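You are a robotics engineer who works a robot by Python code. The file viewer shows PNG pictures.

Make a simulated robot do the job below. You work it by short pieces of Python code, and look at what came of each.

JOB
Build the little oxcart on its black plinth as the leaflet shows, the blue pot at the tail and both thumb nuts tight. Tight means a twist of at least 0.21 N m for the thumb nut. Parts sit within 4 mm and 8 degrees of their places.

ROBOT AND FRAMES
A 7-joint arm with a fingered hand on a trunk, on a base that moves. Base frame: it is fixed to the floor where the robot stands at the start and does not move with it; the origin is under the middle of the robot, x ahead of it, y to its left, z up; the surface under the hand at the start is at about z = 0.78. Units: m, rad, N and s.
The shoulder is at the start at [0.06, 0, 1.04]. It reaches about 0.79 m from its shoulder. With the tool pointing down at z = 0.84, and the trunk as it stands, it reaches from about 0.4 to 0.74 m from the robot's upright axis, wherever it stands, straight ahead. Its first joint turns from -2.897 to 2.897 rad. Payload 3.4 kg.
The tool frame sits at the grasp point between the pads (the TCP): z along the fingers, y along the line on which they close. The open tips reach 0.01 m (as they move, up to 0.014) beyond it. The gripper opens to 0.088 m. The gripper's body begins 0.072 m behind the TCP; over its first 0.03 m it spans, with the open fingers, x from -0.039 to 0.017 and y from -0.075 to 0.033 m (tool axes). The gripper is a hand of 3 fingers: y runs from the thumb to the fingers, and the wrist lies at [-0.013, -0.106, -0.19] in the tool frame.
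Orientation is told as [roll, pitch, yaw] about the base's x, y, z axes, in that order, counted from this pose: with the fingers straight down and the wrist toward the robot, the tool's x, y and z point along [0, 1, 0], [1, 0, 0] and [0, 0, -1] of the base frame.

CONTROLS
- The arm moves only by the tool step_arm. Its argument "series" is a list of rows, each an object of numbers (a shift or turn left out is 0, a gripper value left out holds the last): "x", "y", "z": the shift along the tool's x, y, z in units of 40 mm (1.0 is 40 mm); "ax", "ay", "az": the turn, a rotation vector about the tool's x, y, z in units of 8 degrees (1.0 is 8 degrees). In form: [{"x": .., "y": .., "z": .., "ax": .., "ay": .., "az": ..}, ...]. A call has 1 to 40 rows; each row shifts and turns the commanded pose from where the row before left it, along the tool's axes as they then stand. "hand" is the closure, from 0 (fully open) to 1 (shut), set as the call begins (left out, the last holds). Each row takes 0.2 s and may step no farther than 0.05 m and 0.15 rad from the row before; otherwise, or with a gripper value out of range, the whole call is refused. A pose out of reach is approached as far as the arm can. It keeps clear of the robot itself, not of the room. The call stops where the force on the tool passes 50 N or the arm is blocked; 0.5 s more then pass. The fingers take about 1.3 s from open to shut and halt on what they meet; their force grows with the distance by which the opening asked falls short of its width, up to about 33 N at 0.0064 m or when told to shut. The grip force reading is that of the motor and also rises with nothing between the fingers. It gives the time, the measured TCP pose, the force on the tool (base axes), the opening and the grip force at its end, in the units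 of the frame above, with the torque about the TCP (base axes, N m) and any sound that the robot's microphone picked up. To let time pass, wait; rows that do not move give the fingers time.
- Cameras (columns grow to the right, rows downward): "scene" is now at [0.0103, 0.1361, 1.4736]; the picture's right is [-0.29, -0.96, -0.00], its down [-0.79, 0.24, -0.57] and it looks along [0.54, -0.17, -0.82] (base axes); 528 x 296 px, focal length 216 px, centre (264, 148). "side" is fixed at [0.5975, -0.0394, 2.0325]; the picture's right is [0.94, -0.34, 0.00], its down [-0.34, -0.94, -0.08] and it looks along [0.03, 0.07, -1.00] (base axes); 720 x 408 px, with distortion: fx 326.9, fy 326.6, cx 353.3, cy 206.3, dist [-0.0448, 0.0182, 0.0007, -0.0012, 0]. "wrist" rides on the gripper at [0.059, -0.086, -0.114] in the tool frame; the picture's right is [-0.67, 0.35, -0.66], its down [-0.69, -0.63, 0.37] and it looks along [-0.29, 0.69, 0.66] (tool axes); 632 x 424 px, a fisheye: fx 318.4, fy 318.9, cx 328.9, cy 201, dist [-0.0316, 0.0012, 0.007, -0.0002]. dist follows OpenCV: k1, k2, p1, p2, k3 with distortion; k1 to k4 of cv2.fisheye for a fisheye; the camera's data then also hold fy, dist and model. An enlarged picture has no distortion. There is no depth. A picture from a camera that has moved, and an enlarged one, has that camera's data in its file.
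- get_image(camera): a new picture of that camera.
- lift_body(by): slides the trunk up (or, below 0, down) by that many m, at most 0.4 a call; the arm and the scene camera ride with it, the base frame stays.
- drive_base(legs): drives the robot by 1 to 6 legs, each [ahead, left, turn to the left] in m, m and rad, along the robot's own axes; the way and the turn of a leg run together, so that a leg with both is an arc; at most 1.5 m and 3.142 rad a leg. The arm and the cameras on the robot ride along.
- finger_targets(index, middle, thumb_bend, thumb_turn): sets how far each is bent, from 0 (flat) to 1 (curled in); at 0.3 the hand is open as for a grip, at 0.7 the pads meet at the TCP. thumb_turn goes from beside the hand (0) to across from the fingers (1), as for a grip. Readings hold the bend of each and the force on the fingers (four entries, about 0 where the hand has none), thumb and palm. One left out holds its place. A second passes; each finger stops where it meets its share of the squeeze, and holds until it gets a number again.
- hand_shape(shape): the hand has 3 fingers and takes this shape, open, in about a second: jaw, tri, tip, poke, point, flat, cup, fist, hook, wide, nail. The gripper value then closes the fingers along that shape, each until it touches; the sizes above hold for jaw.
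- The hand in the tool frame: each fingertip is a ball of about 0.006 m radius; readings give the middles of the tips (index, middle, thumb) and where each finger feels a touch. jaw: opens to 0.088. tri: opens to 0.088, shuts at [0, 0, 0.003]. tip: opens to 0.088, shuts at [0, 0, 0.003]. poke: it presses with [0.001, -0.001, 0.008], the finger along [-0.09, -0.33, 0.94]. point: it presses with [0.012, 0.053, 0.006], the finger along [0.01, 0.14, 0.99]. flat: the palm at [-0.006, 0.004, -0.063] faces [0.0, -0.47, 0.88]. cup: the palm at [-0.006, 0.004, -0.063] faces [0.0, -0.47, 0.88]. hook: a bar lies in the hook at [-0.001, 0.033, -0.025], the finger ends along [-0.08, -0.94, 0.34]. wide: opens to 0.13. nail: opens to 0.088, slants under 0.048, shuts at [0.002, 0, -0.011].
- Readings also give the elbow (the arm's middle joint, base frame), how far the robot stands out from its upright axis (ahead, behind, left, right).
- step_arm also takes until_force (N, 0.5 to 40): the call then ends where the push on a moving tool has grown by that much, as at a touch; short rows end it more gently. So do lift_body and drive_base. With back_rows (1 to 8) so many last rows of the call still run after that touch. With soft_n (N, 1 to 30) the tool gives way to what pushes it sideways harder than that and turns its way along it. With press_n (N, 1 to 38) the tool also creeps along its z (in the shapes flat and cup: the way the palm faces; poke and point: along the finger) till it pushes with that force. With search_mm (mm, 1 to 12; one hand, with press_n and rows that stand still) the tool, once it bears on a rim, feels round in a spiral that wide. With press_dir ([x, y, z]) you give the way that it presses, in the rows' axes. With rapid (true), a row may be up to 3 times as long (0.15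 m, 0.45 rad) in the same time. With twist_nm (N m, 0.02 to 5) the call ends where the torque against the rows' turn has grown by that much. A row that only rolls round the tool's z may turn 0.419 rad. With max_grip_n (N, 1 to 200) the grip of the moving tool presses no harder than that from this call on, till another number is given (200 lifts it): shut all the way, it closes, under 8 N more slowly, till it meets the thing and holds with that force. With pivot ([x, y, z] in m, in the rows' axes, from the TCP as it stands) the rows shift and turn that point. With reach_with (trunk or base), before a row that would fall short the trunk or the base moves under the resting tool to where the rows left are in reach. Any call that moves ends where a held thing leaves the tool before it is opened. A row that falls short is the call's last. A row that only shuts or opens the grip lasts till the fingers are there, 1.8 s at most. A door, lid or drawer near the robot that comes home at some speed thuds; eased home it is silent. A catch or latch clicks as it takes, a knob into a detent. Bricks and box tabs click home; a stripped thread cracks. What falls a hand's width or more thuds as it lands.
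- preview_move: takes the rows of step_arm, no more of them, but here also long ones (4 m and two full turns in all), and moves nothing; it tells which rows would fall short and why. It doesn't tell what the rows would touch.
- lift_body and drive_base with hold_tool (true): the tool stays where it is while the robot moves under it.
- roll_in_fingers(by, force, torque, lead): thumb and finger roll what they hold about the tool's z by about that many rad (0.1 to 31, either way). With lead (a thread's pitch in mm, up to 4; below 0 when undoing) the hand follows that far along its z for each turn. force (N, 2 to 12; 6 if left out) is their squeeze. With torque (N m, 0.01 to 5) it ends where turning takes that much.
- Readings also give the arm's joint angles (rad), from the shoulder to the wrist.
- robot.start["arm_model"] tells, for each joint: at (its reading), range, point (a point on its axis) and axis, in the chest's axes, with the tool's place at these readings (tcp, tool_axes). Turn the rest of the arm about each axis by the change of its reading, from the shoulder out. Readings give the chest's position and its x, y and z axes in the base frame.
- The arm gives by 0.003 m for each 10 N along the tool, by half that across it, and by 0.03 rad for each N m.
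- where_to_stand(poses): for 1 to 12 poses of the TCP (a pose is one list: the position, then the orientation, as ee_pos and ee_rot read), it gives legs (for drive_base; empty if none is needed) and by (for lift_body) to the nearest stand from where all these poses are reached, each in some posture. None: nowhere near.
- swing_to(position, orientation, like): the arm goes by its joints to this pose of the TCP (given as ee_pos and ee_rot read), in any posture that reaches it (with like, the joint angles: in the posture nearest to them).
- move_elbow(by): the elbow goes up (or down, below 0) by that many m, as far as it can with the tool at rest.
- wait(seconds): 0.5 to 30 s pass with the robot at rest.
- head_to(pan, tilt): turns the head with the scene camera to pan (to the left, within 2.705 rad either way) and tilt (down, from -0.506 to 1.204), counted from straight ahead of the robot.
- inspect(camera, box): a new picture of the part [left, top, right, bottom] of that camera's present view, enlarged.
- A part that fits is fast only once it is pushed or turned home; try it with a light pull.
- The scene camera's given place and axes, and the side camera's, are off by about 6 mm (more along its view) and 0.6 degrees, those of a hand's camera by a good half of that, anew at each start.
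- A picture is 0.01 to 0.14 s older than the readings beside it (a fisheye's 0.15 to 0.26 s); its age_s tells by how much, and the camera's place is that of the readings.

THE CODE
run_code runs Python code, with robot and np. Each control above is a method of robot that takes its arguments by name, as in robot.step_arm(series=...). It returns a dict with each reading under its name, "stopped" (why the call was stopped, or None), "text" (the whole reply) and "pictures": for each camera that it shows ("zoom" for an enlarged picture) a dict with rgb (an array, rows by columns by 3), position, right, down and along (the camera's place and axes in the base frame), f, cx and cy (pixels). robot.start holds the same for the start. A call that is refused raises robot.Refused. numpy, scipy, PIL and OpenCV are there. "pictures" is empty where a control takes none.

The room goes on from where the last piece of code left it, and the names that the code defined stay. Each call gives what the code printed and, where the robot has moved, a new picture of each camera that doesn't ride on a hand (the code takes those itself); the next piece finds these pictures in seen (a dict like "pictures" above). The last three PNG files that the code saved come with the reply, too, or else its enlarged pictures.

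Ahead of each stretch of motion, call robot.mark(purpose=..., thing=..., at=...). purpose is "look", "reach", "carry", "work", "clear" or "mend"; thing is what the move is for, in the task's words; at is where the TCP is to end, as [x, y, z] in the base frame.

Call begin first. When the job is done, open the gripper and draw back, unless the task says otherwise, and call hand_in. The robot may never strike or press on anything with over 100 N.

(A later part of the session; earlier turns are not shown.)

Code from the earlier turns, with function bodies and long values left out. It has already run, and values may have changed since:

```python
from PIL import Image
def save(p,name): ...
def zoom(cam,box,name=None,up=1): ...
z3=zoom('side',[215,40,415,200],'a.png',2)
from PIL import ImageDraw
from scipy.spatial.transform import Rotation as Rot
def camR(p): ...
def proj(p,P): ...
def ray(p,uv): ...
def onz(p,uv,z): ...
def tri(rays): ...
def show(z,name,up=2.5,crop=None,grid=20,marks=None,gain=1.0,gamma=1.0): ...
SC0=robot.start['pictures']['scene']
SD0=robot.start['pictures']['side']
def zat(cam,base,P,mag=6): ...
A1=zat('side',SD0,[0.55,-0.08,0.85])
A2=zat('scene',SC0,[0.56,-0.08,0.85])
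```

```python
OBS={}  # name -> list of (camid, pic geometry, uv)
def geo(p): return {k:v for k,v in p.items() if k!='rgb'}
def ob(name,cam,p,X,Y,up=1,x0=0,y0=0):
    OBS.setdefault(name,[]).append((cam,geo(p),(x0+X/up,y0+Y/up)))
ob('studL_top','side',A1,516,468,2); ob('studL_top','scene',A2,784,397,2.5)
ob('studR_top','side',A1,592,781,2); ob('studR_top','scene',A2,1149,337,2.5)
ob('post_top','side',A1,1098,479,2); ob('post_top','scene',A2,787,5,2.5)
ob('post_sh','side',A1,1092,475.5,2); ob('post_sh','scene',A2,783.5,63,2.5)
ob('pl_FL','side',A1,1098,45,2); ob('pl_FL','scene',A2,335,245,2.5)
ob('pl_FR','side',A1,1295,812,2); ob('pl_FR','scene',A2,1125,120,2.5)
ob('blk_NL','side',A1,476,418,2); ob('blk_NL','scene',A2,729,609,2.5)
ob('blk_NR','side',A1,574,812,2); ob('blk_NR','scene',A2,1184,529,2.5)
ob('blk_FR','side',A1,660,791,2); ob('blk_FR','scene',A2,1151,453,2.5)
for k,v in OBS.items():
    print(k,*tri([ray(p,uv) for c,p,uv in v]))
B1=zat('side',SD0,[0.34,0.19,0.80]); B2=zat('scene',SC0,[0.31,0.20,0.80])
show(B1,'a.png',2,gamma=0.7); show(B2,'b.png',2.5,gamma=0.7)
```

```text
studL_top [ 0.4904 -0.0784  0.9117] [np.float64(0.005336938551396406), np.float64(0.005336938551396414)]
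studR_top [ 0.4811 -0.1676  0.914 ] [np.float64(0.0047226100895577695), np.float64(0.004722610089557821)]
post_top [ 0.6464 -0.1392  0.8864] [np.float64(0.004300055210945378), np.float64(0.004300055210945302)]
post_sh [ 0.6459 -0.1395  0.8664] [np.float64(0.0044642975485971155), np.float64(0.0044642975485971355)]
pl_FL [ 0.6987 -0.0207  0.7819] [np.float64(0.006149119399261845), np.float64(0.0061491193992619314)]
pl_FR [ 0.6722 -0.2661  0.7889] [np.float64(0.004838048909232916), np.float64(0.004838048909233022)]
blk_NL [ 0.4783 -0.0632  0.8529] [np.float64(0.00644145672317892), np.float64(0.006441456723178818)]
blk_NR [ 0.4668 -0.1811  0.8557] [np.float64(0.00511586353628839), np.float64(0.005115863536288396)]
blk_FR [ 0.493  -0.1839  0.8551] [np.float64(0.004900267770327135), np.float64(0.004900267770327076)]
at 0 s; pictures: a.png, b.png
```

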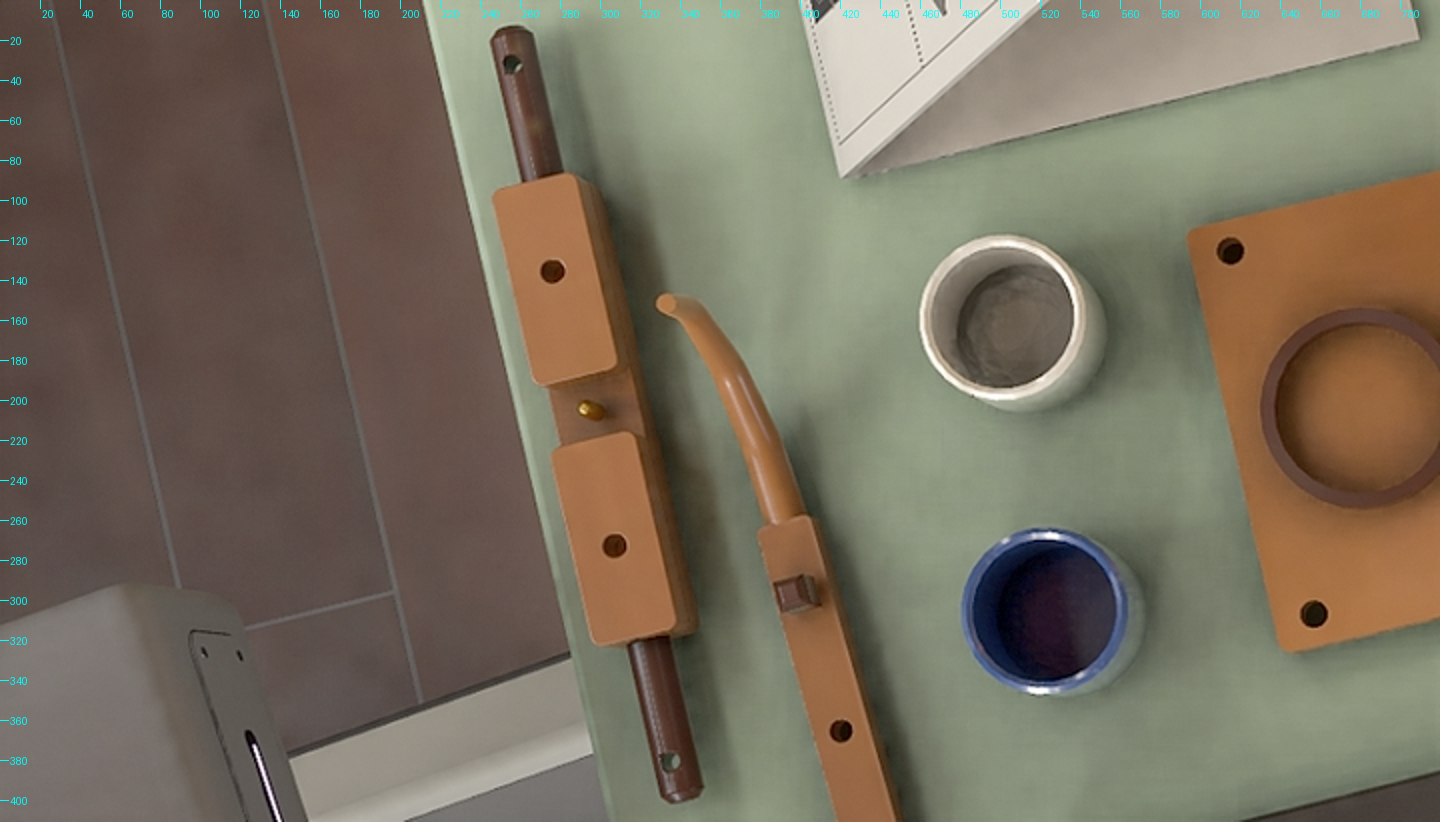

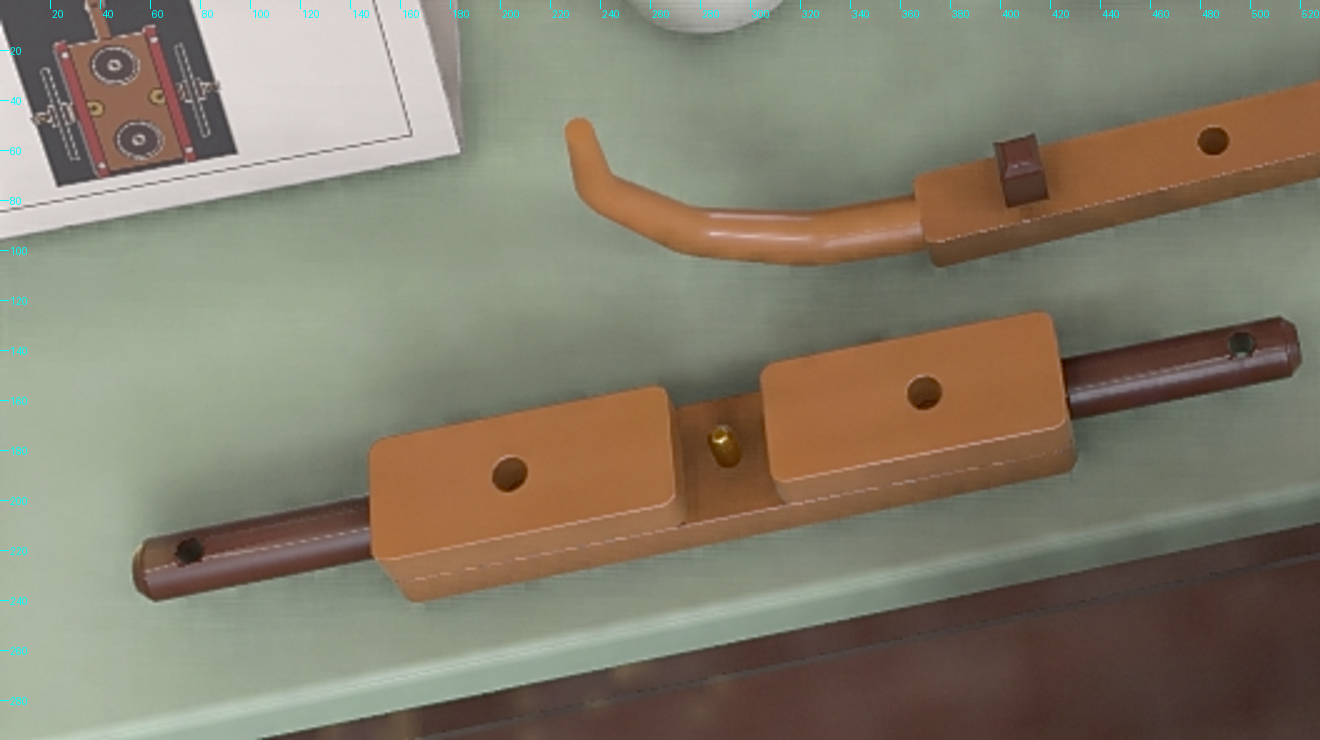

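```python
def pair(name,p1,a,p2,b):
    ob(name,'side',p1,a[0],a[1],2); ob(name,'scene',p2,b[0],b[1],2.5)
pair('ax_hL',B1,(552.5,271.5),B2,(509.5,473.5))
pair('ax_hR',B1,(614.5,545.5),B2,(924,392.5))
pair('ax_pin',B1,(587,408),B2,(721,436))
pair('ax_lL',B1,(512,64),B2,(189,550))
pair('ax_lR',B1,(669,761),B2,(1241,344))
pair('pole_hF',B1,(841,731),B2,(1213,140.5))
pair('pole_peg',B1,(791,593),B2,(1018,155))
pair('pole_tip',B1,(666,304),B2,(579,130))
pair('leaf_NR',B1,(841,178),B2,(459,152))
C1=zat('side',SD0,[0.56,0.13,0.80]); C2=zat('scene',SC0,[0.55,0.13,0.79])
show(C1,'a.png',2,gamma=0.7); show(C2,'b.png',2.5,gamma=0.7)
```

```text
at 0 s; pictures: a.png, b.png
```

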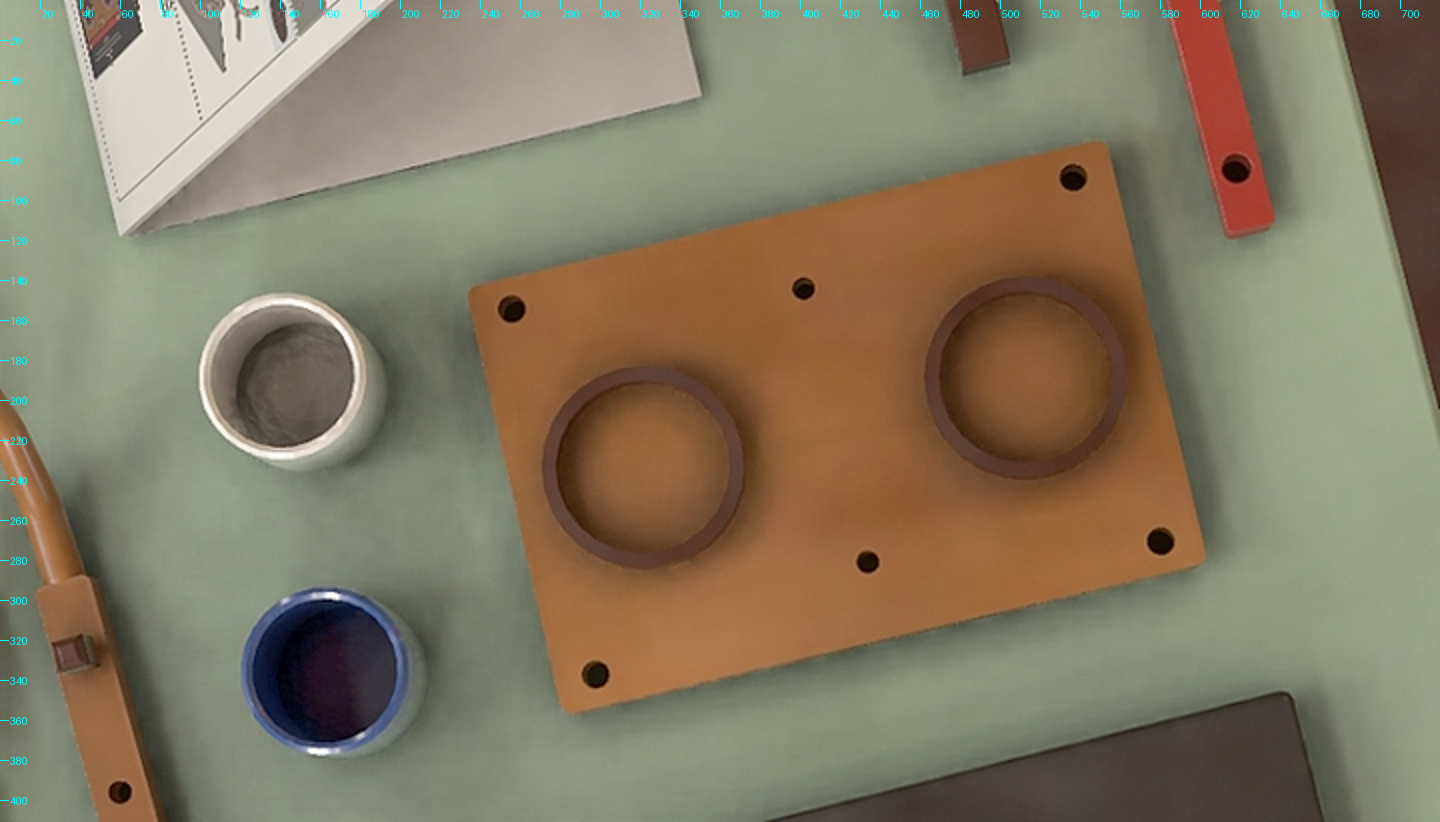

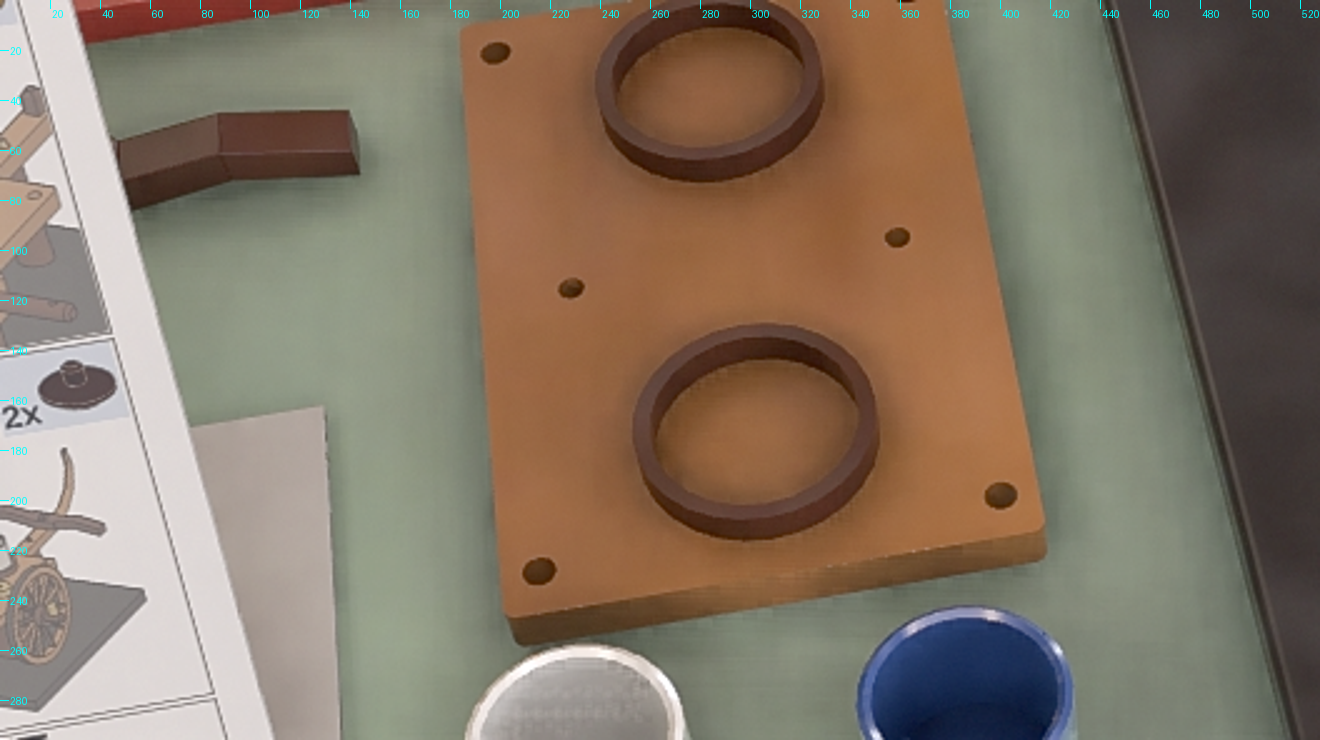

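```python
D1=zat('side',SD0,[0.50,-0.36,0.82]); D2=zat('scene',SC0,[0.52,-0.35,0.83],5)
show(D1,'a.png',2,gamma=0.7); show(D2,'b.png',2.5,gamma=0.7)
```

```text
at 0 s; pictures: a.png, b.png
```

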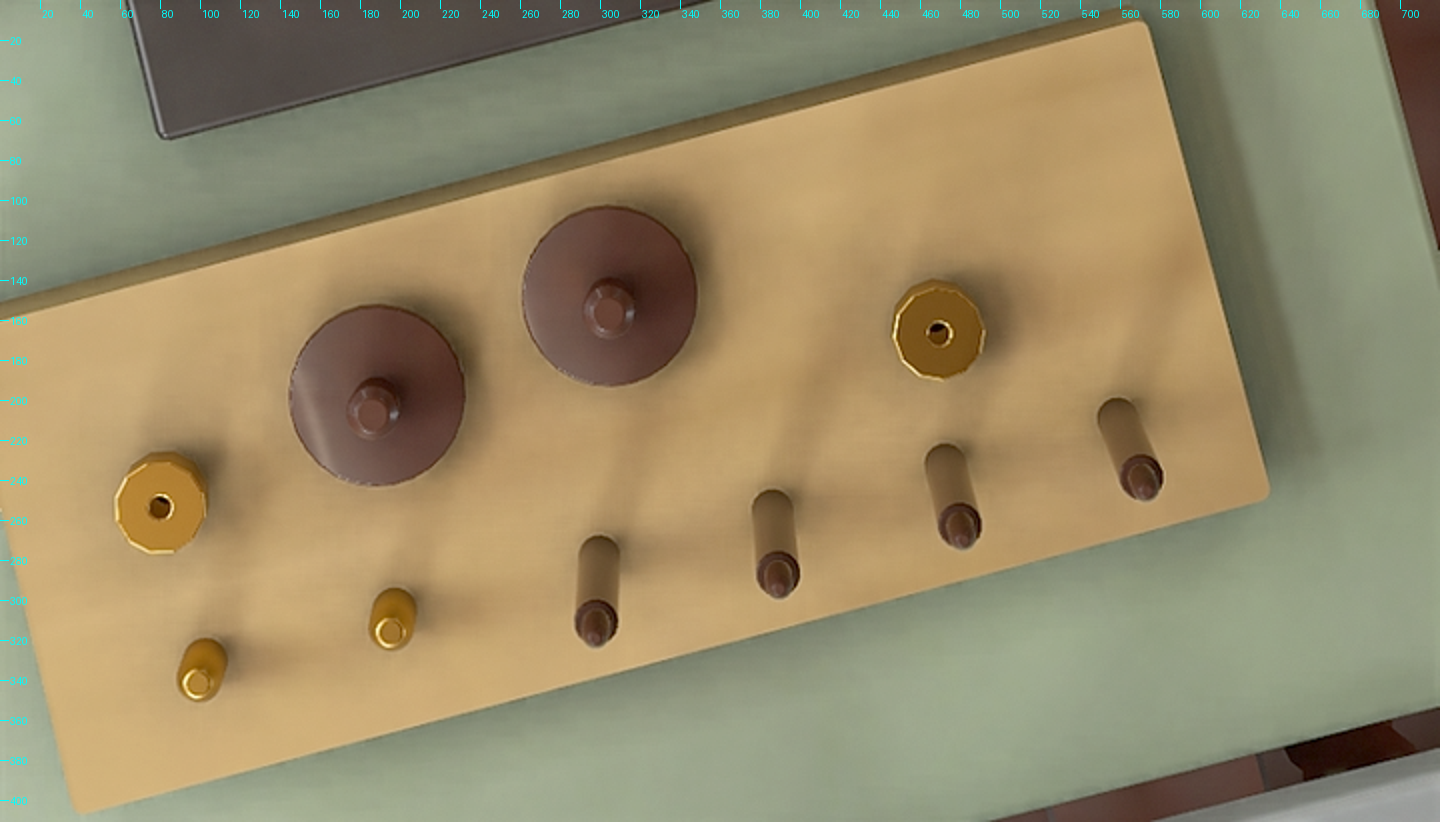

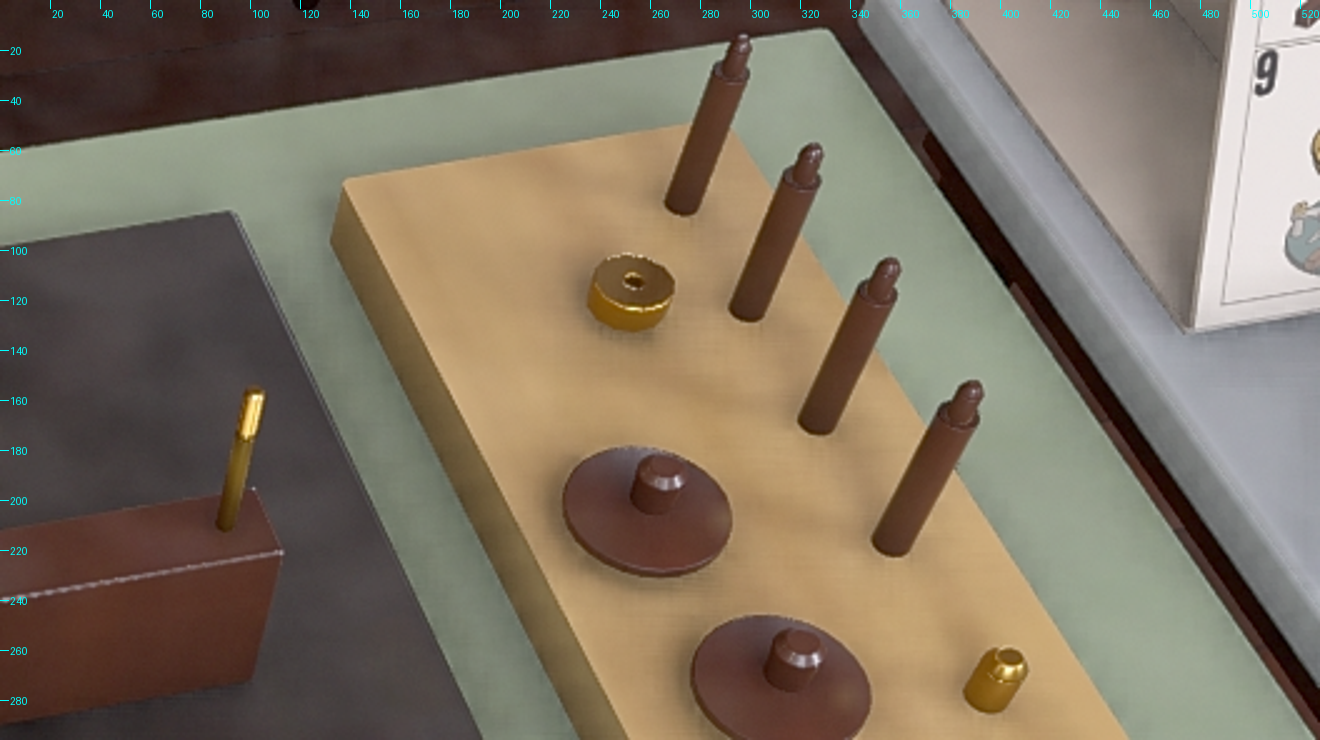

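```python
pair('bed_NL',C1,(511.5,309),C2,(539,571.5))
pair('bed_NR',C1,(595.5,674.5),C2,(1000.5,495.5))
pair('bed_FL',C1,(1073,177.5),C2,(495.5,52.5))
pair('bed_FR',C1,(1160.5,541),A2,(159.5,345))
pair('bed_hL',C1,(803.5,288.5),C2,(571,288))
pair('bed_hR',C1,(867.5,561.5),C2,(897,237))
pair('leafbase_FR',C1,(702,97),C2,(324,406))
pair('nutF',D1,(939,333),D2,(633.5,281.5))
pair('lidF',D1,(609,314),D2,(661,467))
pair('lidN',D1,(372,413),D2,(799,641))
pair('pinF',D1,(391,633),D2,(1009,657))
pair('stk1',D1,(596,638),D2,(972,386))
pair('stk2',D1,(780,590),D2,(890,263))
pair('stk3',D1,(963,541),D2,(813,148))
pair('stk4',D1,(1145,493),D2,(742,39))
E2=zat('scene',SC0,[0.37,-0.25,0.80],5)
E1=zat('side',SD0,[0.26,-0.30,1.13]); E3=zat('scene',SC0,[0.25,-0.29,1.13],4)
show(E2,'a.png',2.5,gamma=0.7); show(E1,'b.png',2,gamma=0.7); show(E3,'c.png',2.5,gamma=0.7)
```

```text
at 0 s; pictures: a.png, b.png, c.png
```

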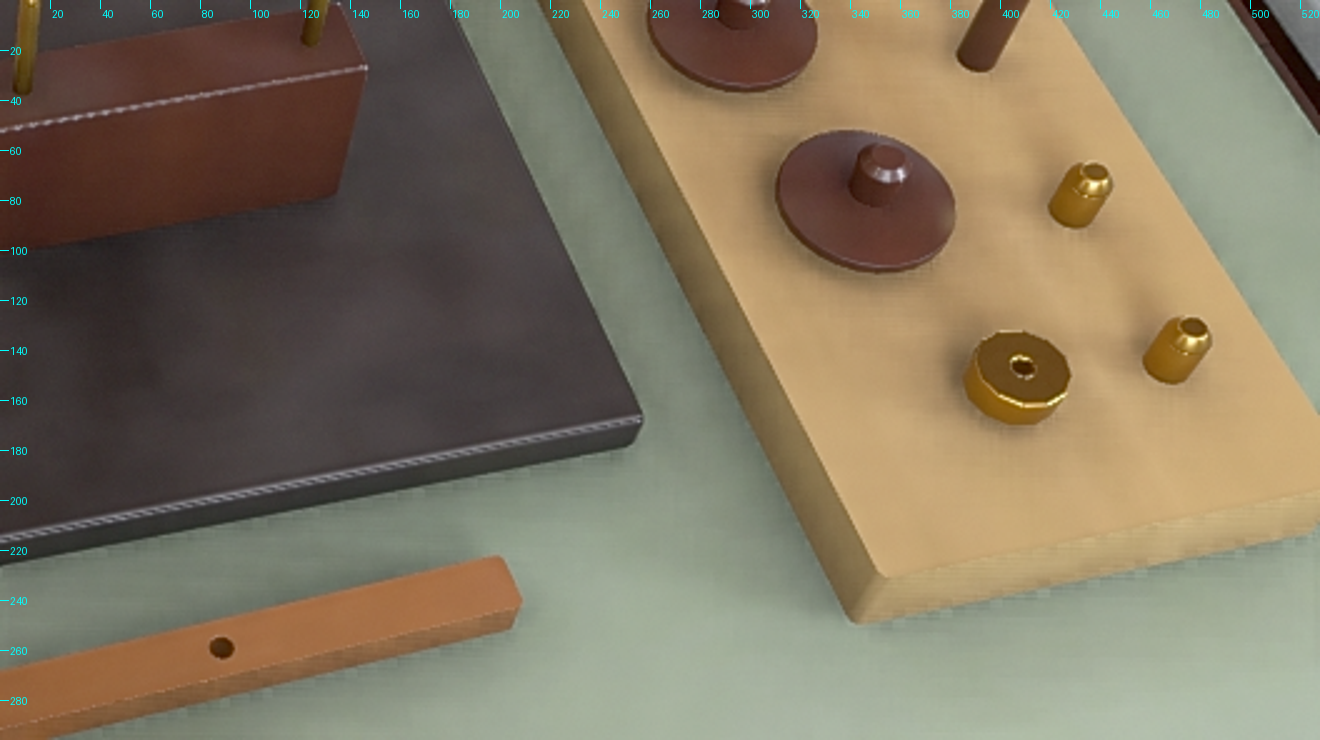

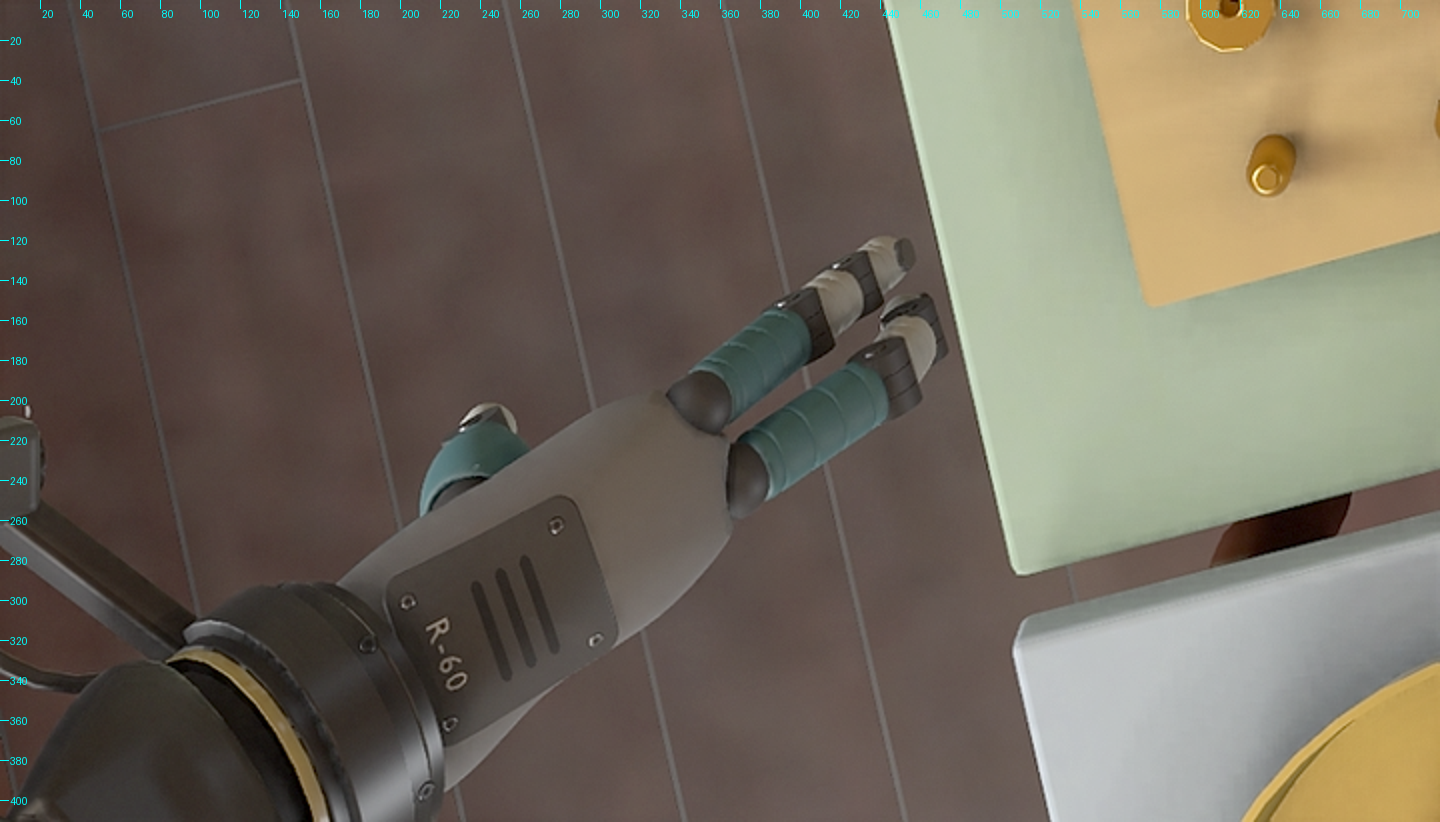

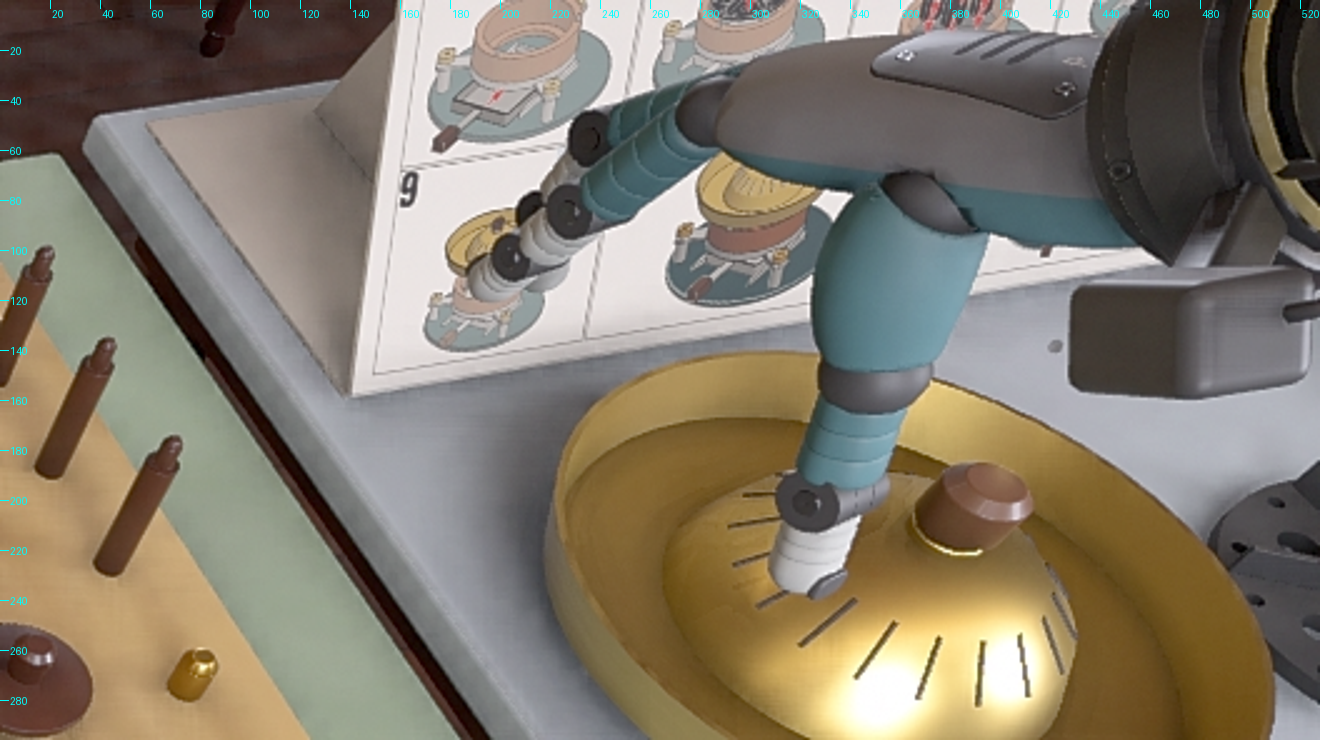

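```python
pair('nutN',D1,(160.5,507),E2,(1022.5,367))
pair('pinN',D1,(198,684),E2,(1193,327))
pair('pole_hR',A1,(65,636),E2,(221.5,648))
pair('pl_NR',D1,(162,139),E2,(643,417))
pair('screw1',E1,(557,525),E3,(906,55))
pair('screw2',E1,(408,601),E3,(1065,89))
pair('screwW',E1,(368,645),E3,(1122,169))
pair('table_NRc',E1,(1015,575),E3,(0,0)); del OBS['table_NRc']
r=robot.get_image(camera='wrist'); W0=r['pictures']['wrist']; print(geo(W0)); print(r.keys())
def Rm(rpy):
    return Rot.from_euler('xyz',rpy).as_matrix()@np.array([[0,1,0],[1,0,0],[0,0,-1]],float).T
def tips(r):
    return np.array(r['ee_pos'])+np.array(r['fingertips'])@Rm(r['ee_rot']).T
T0=tips(robot.start); print(T0)
show(W0,'a.png',2.2,marks=proj(W0,T0),gamma=0.8)
show(E1,'b.png',2,gamma=0.7,marks=proj(E1,T0)); show(E3,'c.png',2.5,gamma=0.7,marks=proj(E3,T0))
```

```text
{'position': array([ 0.1641, -0.233 ,  1.2302]), 'right': array([ 0.3478, -0.6694,  0.6565]), 'down': array([-0.6284, -0.6861, -0.3666]), 'along': array([ 0.6959, -0.285 , -0.6592]), 'f': 318.4, 'cx': 328.9, 'cy': 201.0, 'fy': 318.9, 'dist': array([-0.0316,  0.0012,  0.007 , -0.0002]), 'model': 'fisheye', 'age_s': 0.203}
dict_keys(['stopped', 'text', 'taken', 'pictures'])
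[[ 0.2982 -0.2875  1.1165]
 [ 0.2981 -0.3015  1.1154]
 [ 0.1988 -0.2929  1.1171]]
at 0 s; pictures: a.png, b.png, c.png
```

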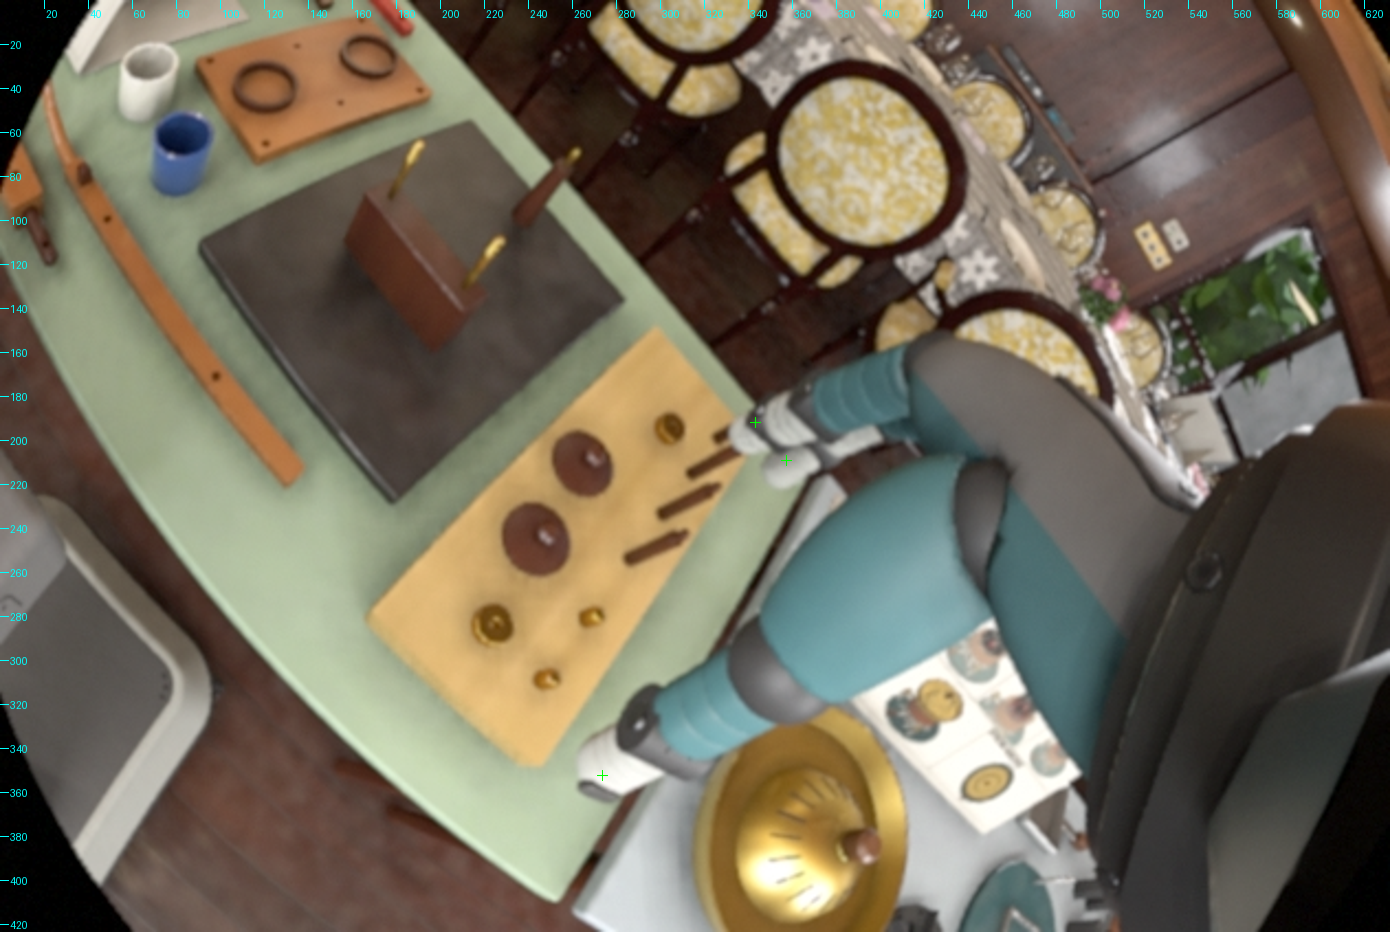

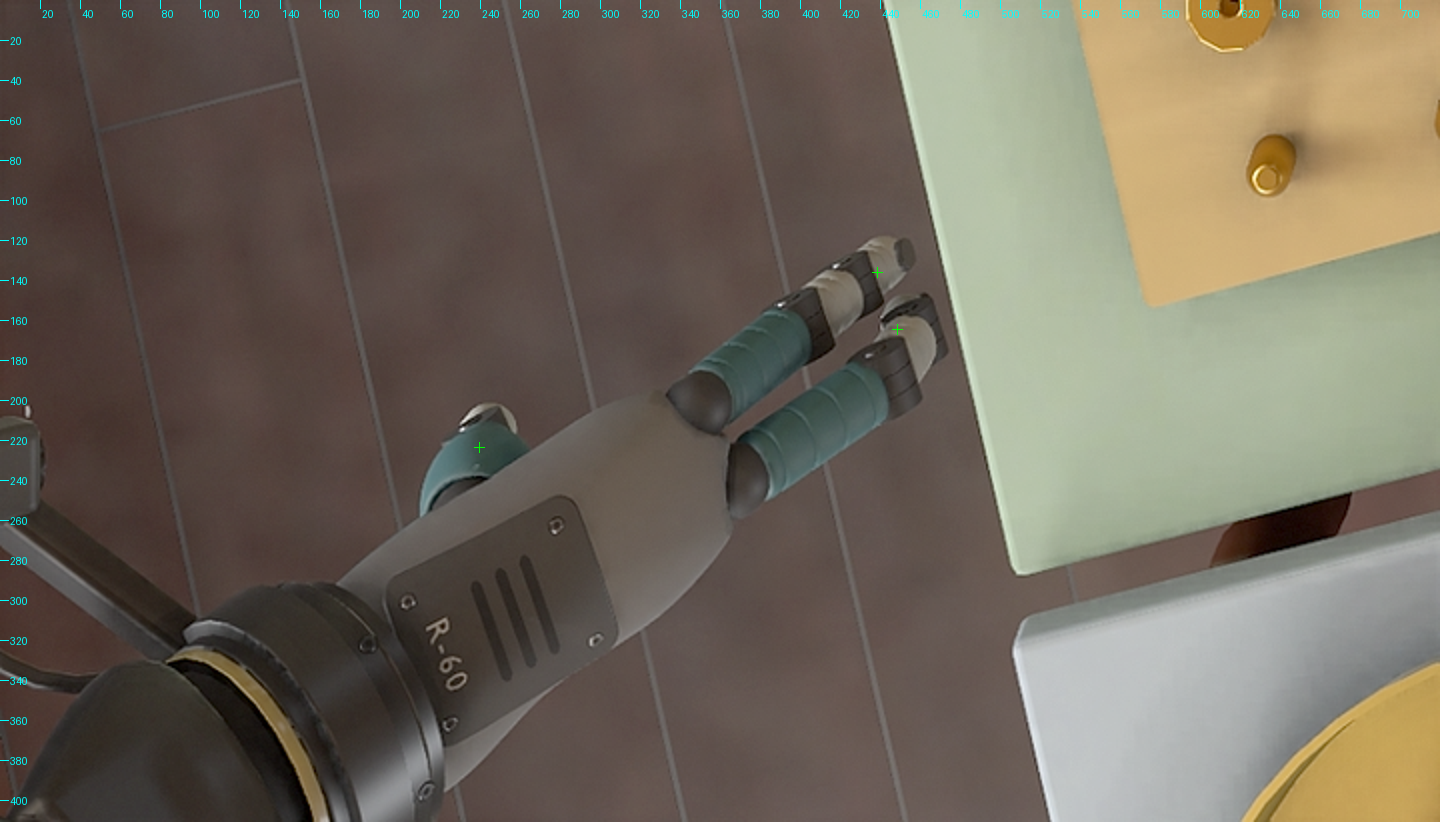

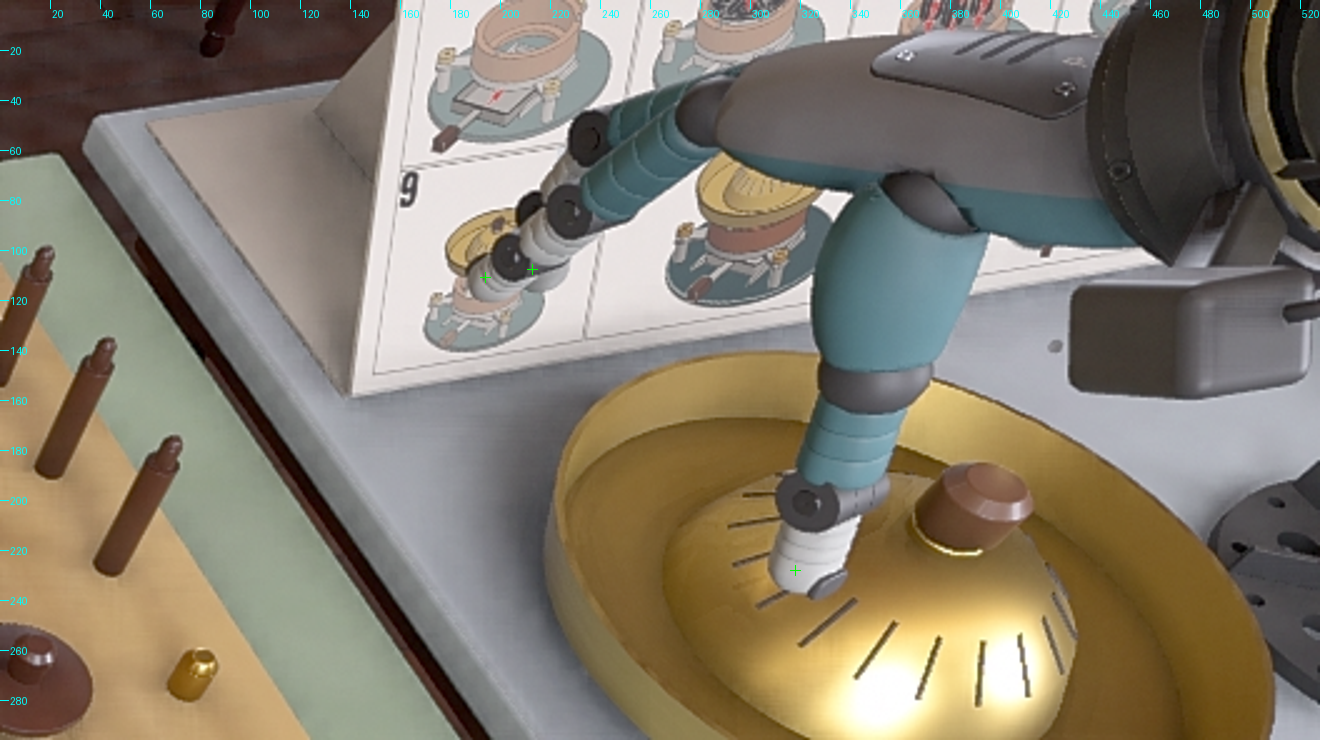

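```python
WA=zoom('wrist',[60,10,290,164]); WB=zoom('wrist',[190,170,400,380]); WC=zoom('wrist',[0,10,200,200])
print(geo(WA),WA['rgb'].shape,geo(WB),WB['rgb'].shape)
show(WA,'a.png',2.2,gamma=0.8); show(WB,'b.png',2.2,gamma=0.8,marks=proj(WB,T0)); show(WC,'c.png',2.2,gamma=0.8)
```

```text
{'position': array([ 0.1641, -0.233 ,  1.2302]), 'right': array([ 0.3478, -0.6694,  0.6565]), 'down': array([-0.6284, -0.6861, -0.3666]), 'along': array([ 0.6959, -0.285 , -0.6592]), 'f': 472.9, 'cx': 690.2, 'cy': 588.3, 'age_s': 0.203} (632, 632, 3) {'position': array([ 0.1641, -0.233 ,  1.2302]), 'right': array([ 0.3478, -0.6694,  0.6565]), 'down': array([-0.6284, -0.6861, -0.3666]), 'along': array([ 0.6959, -0.285 , -0.6592]), 'f': 789.8, 'cx': 427.0, 'cy': 82.8, 'age_s': 0.203} (632, 632, 3)
at 0 s; pictures: a.png, b.png, c.png
```

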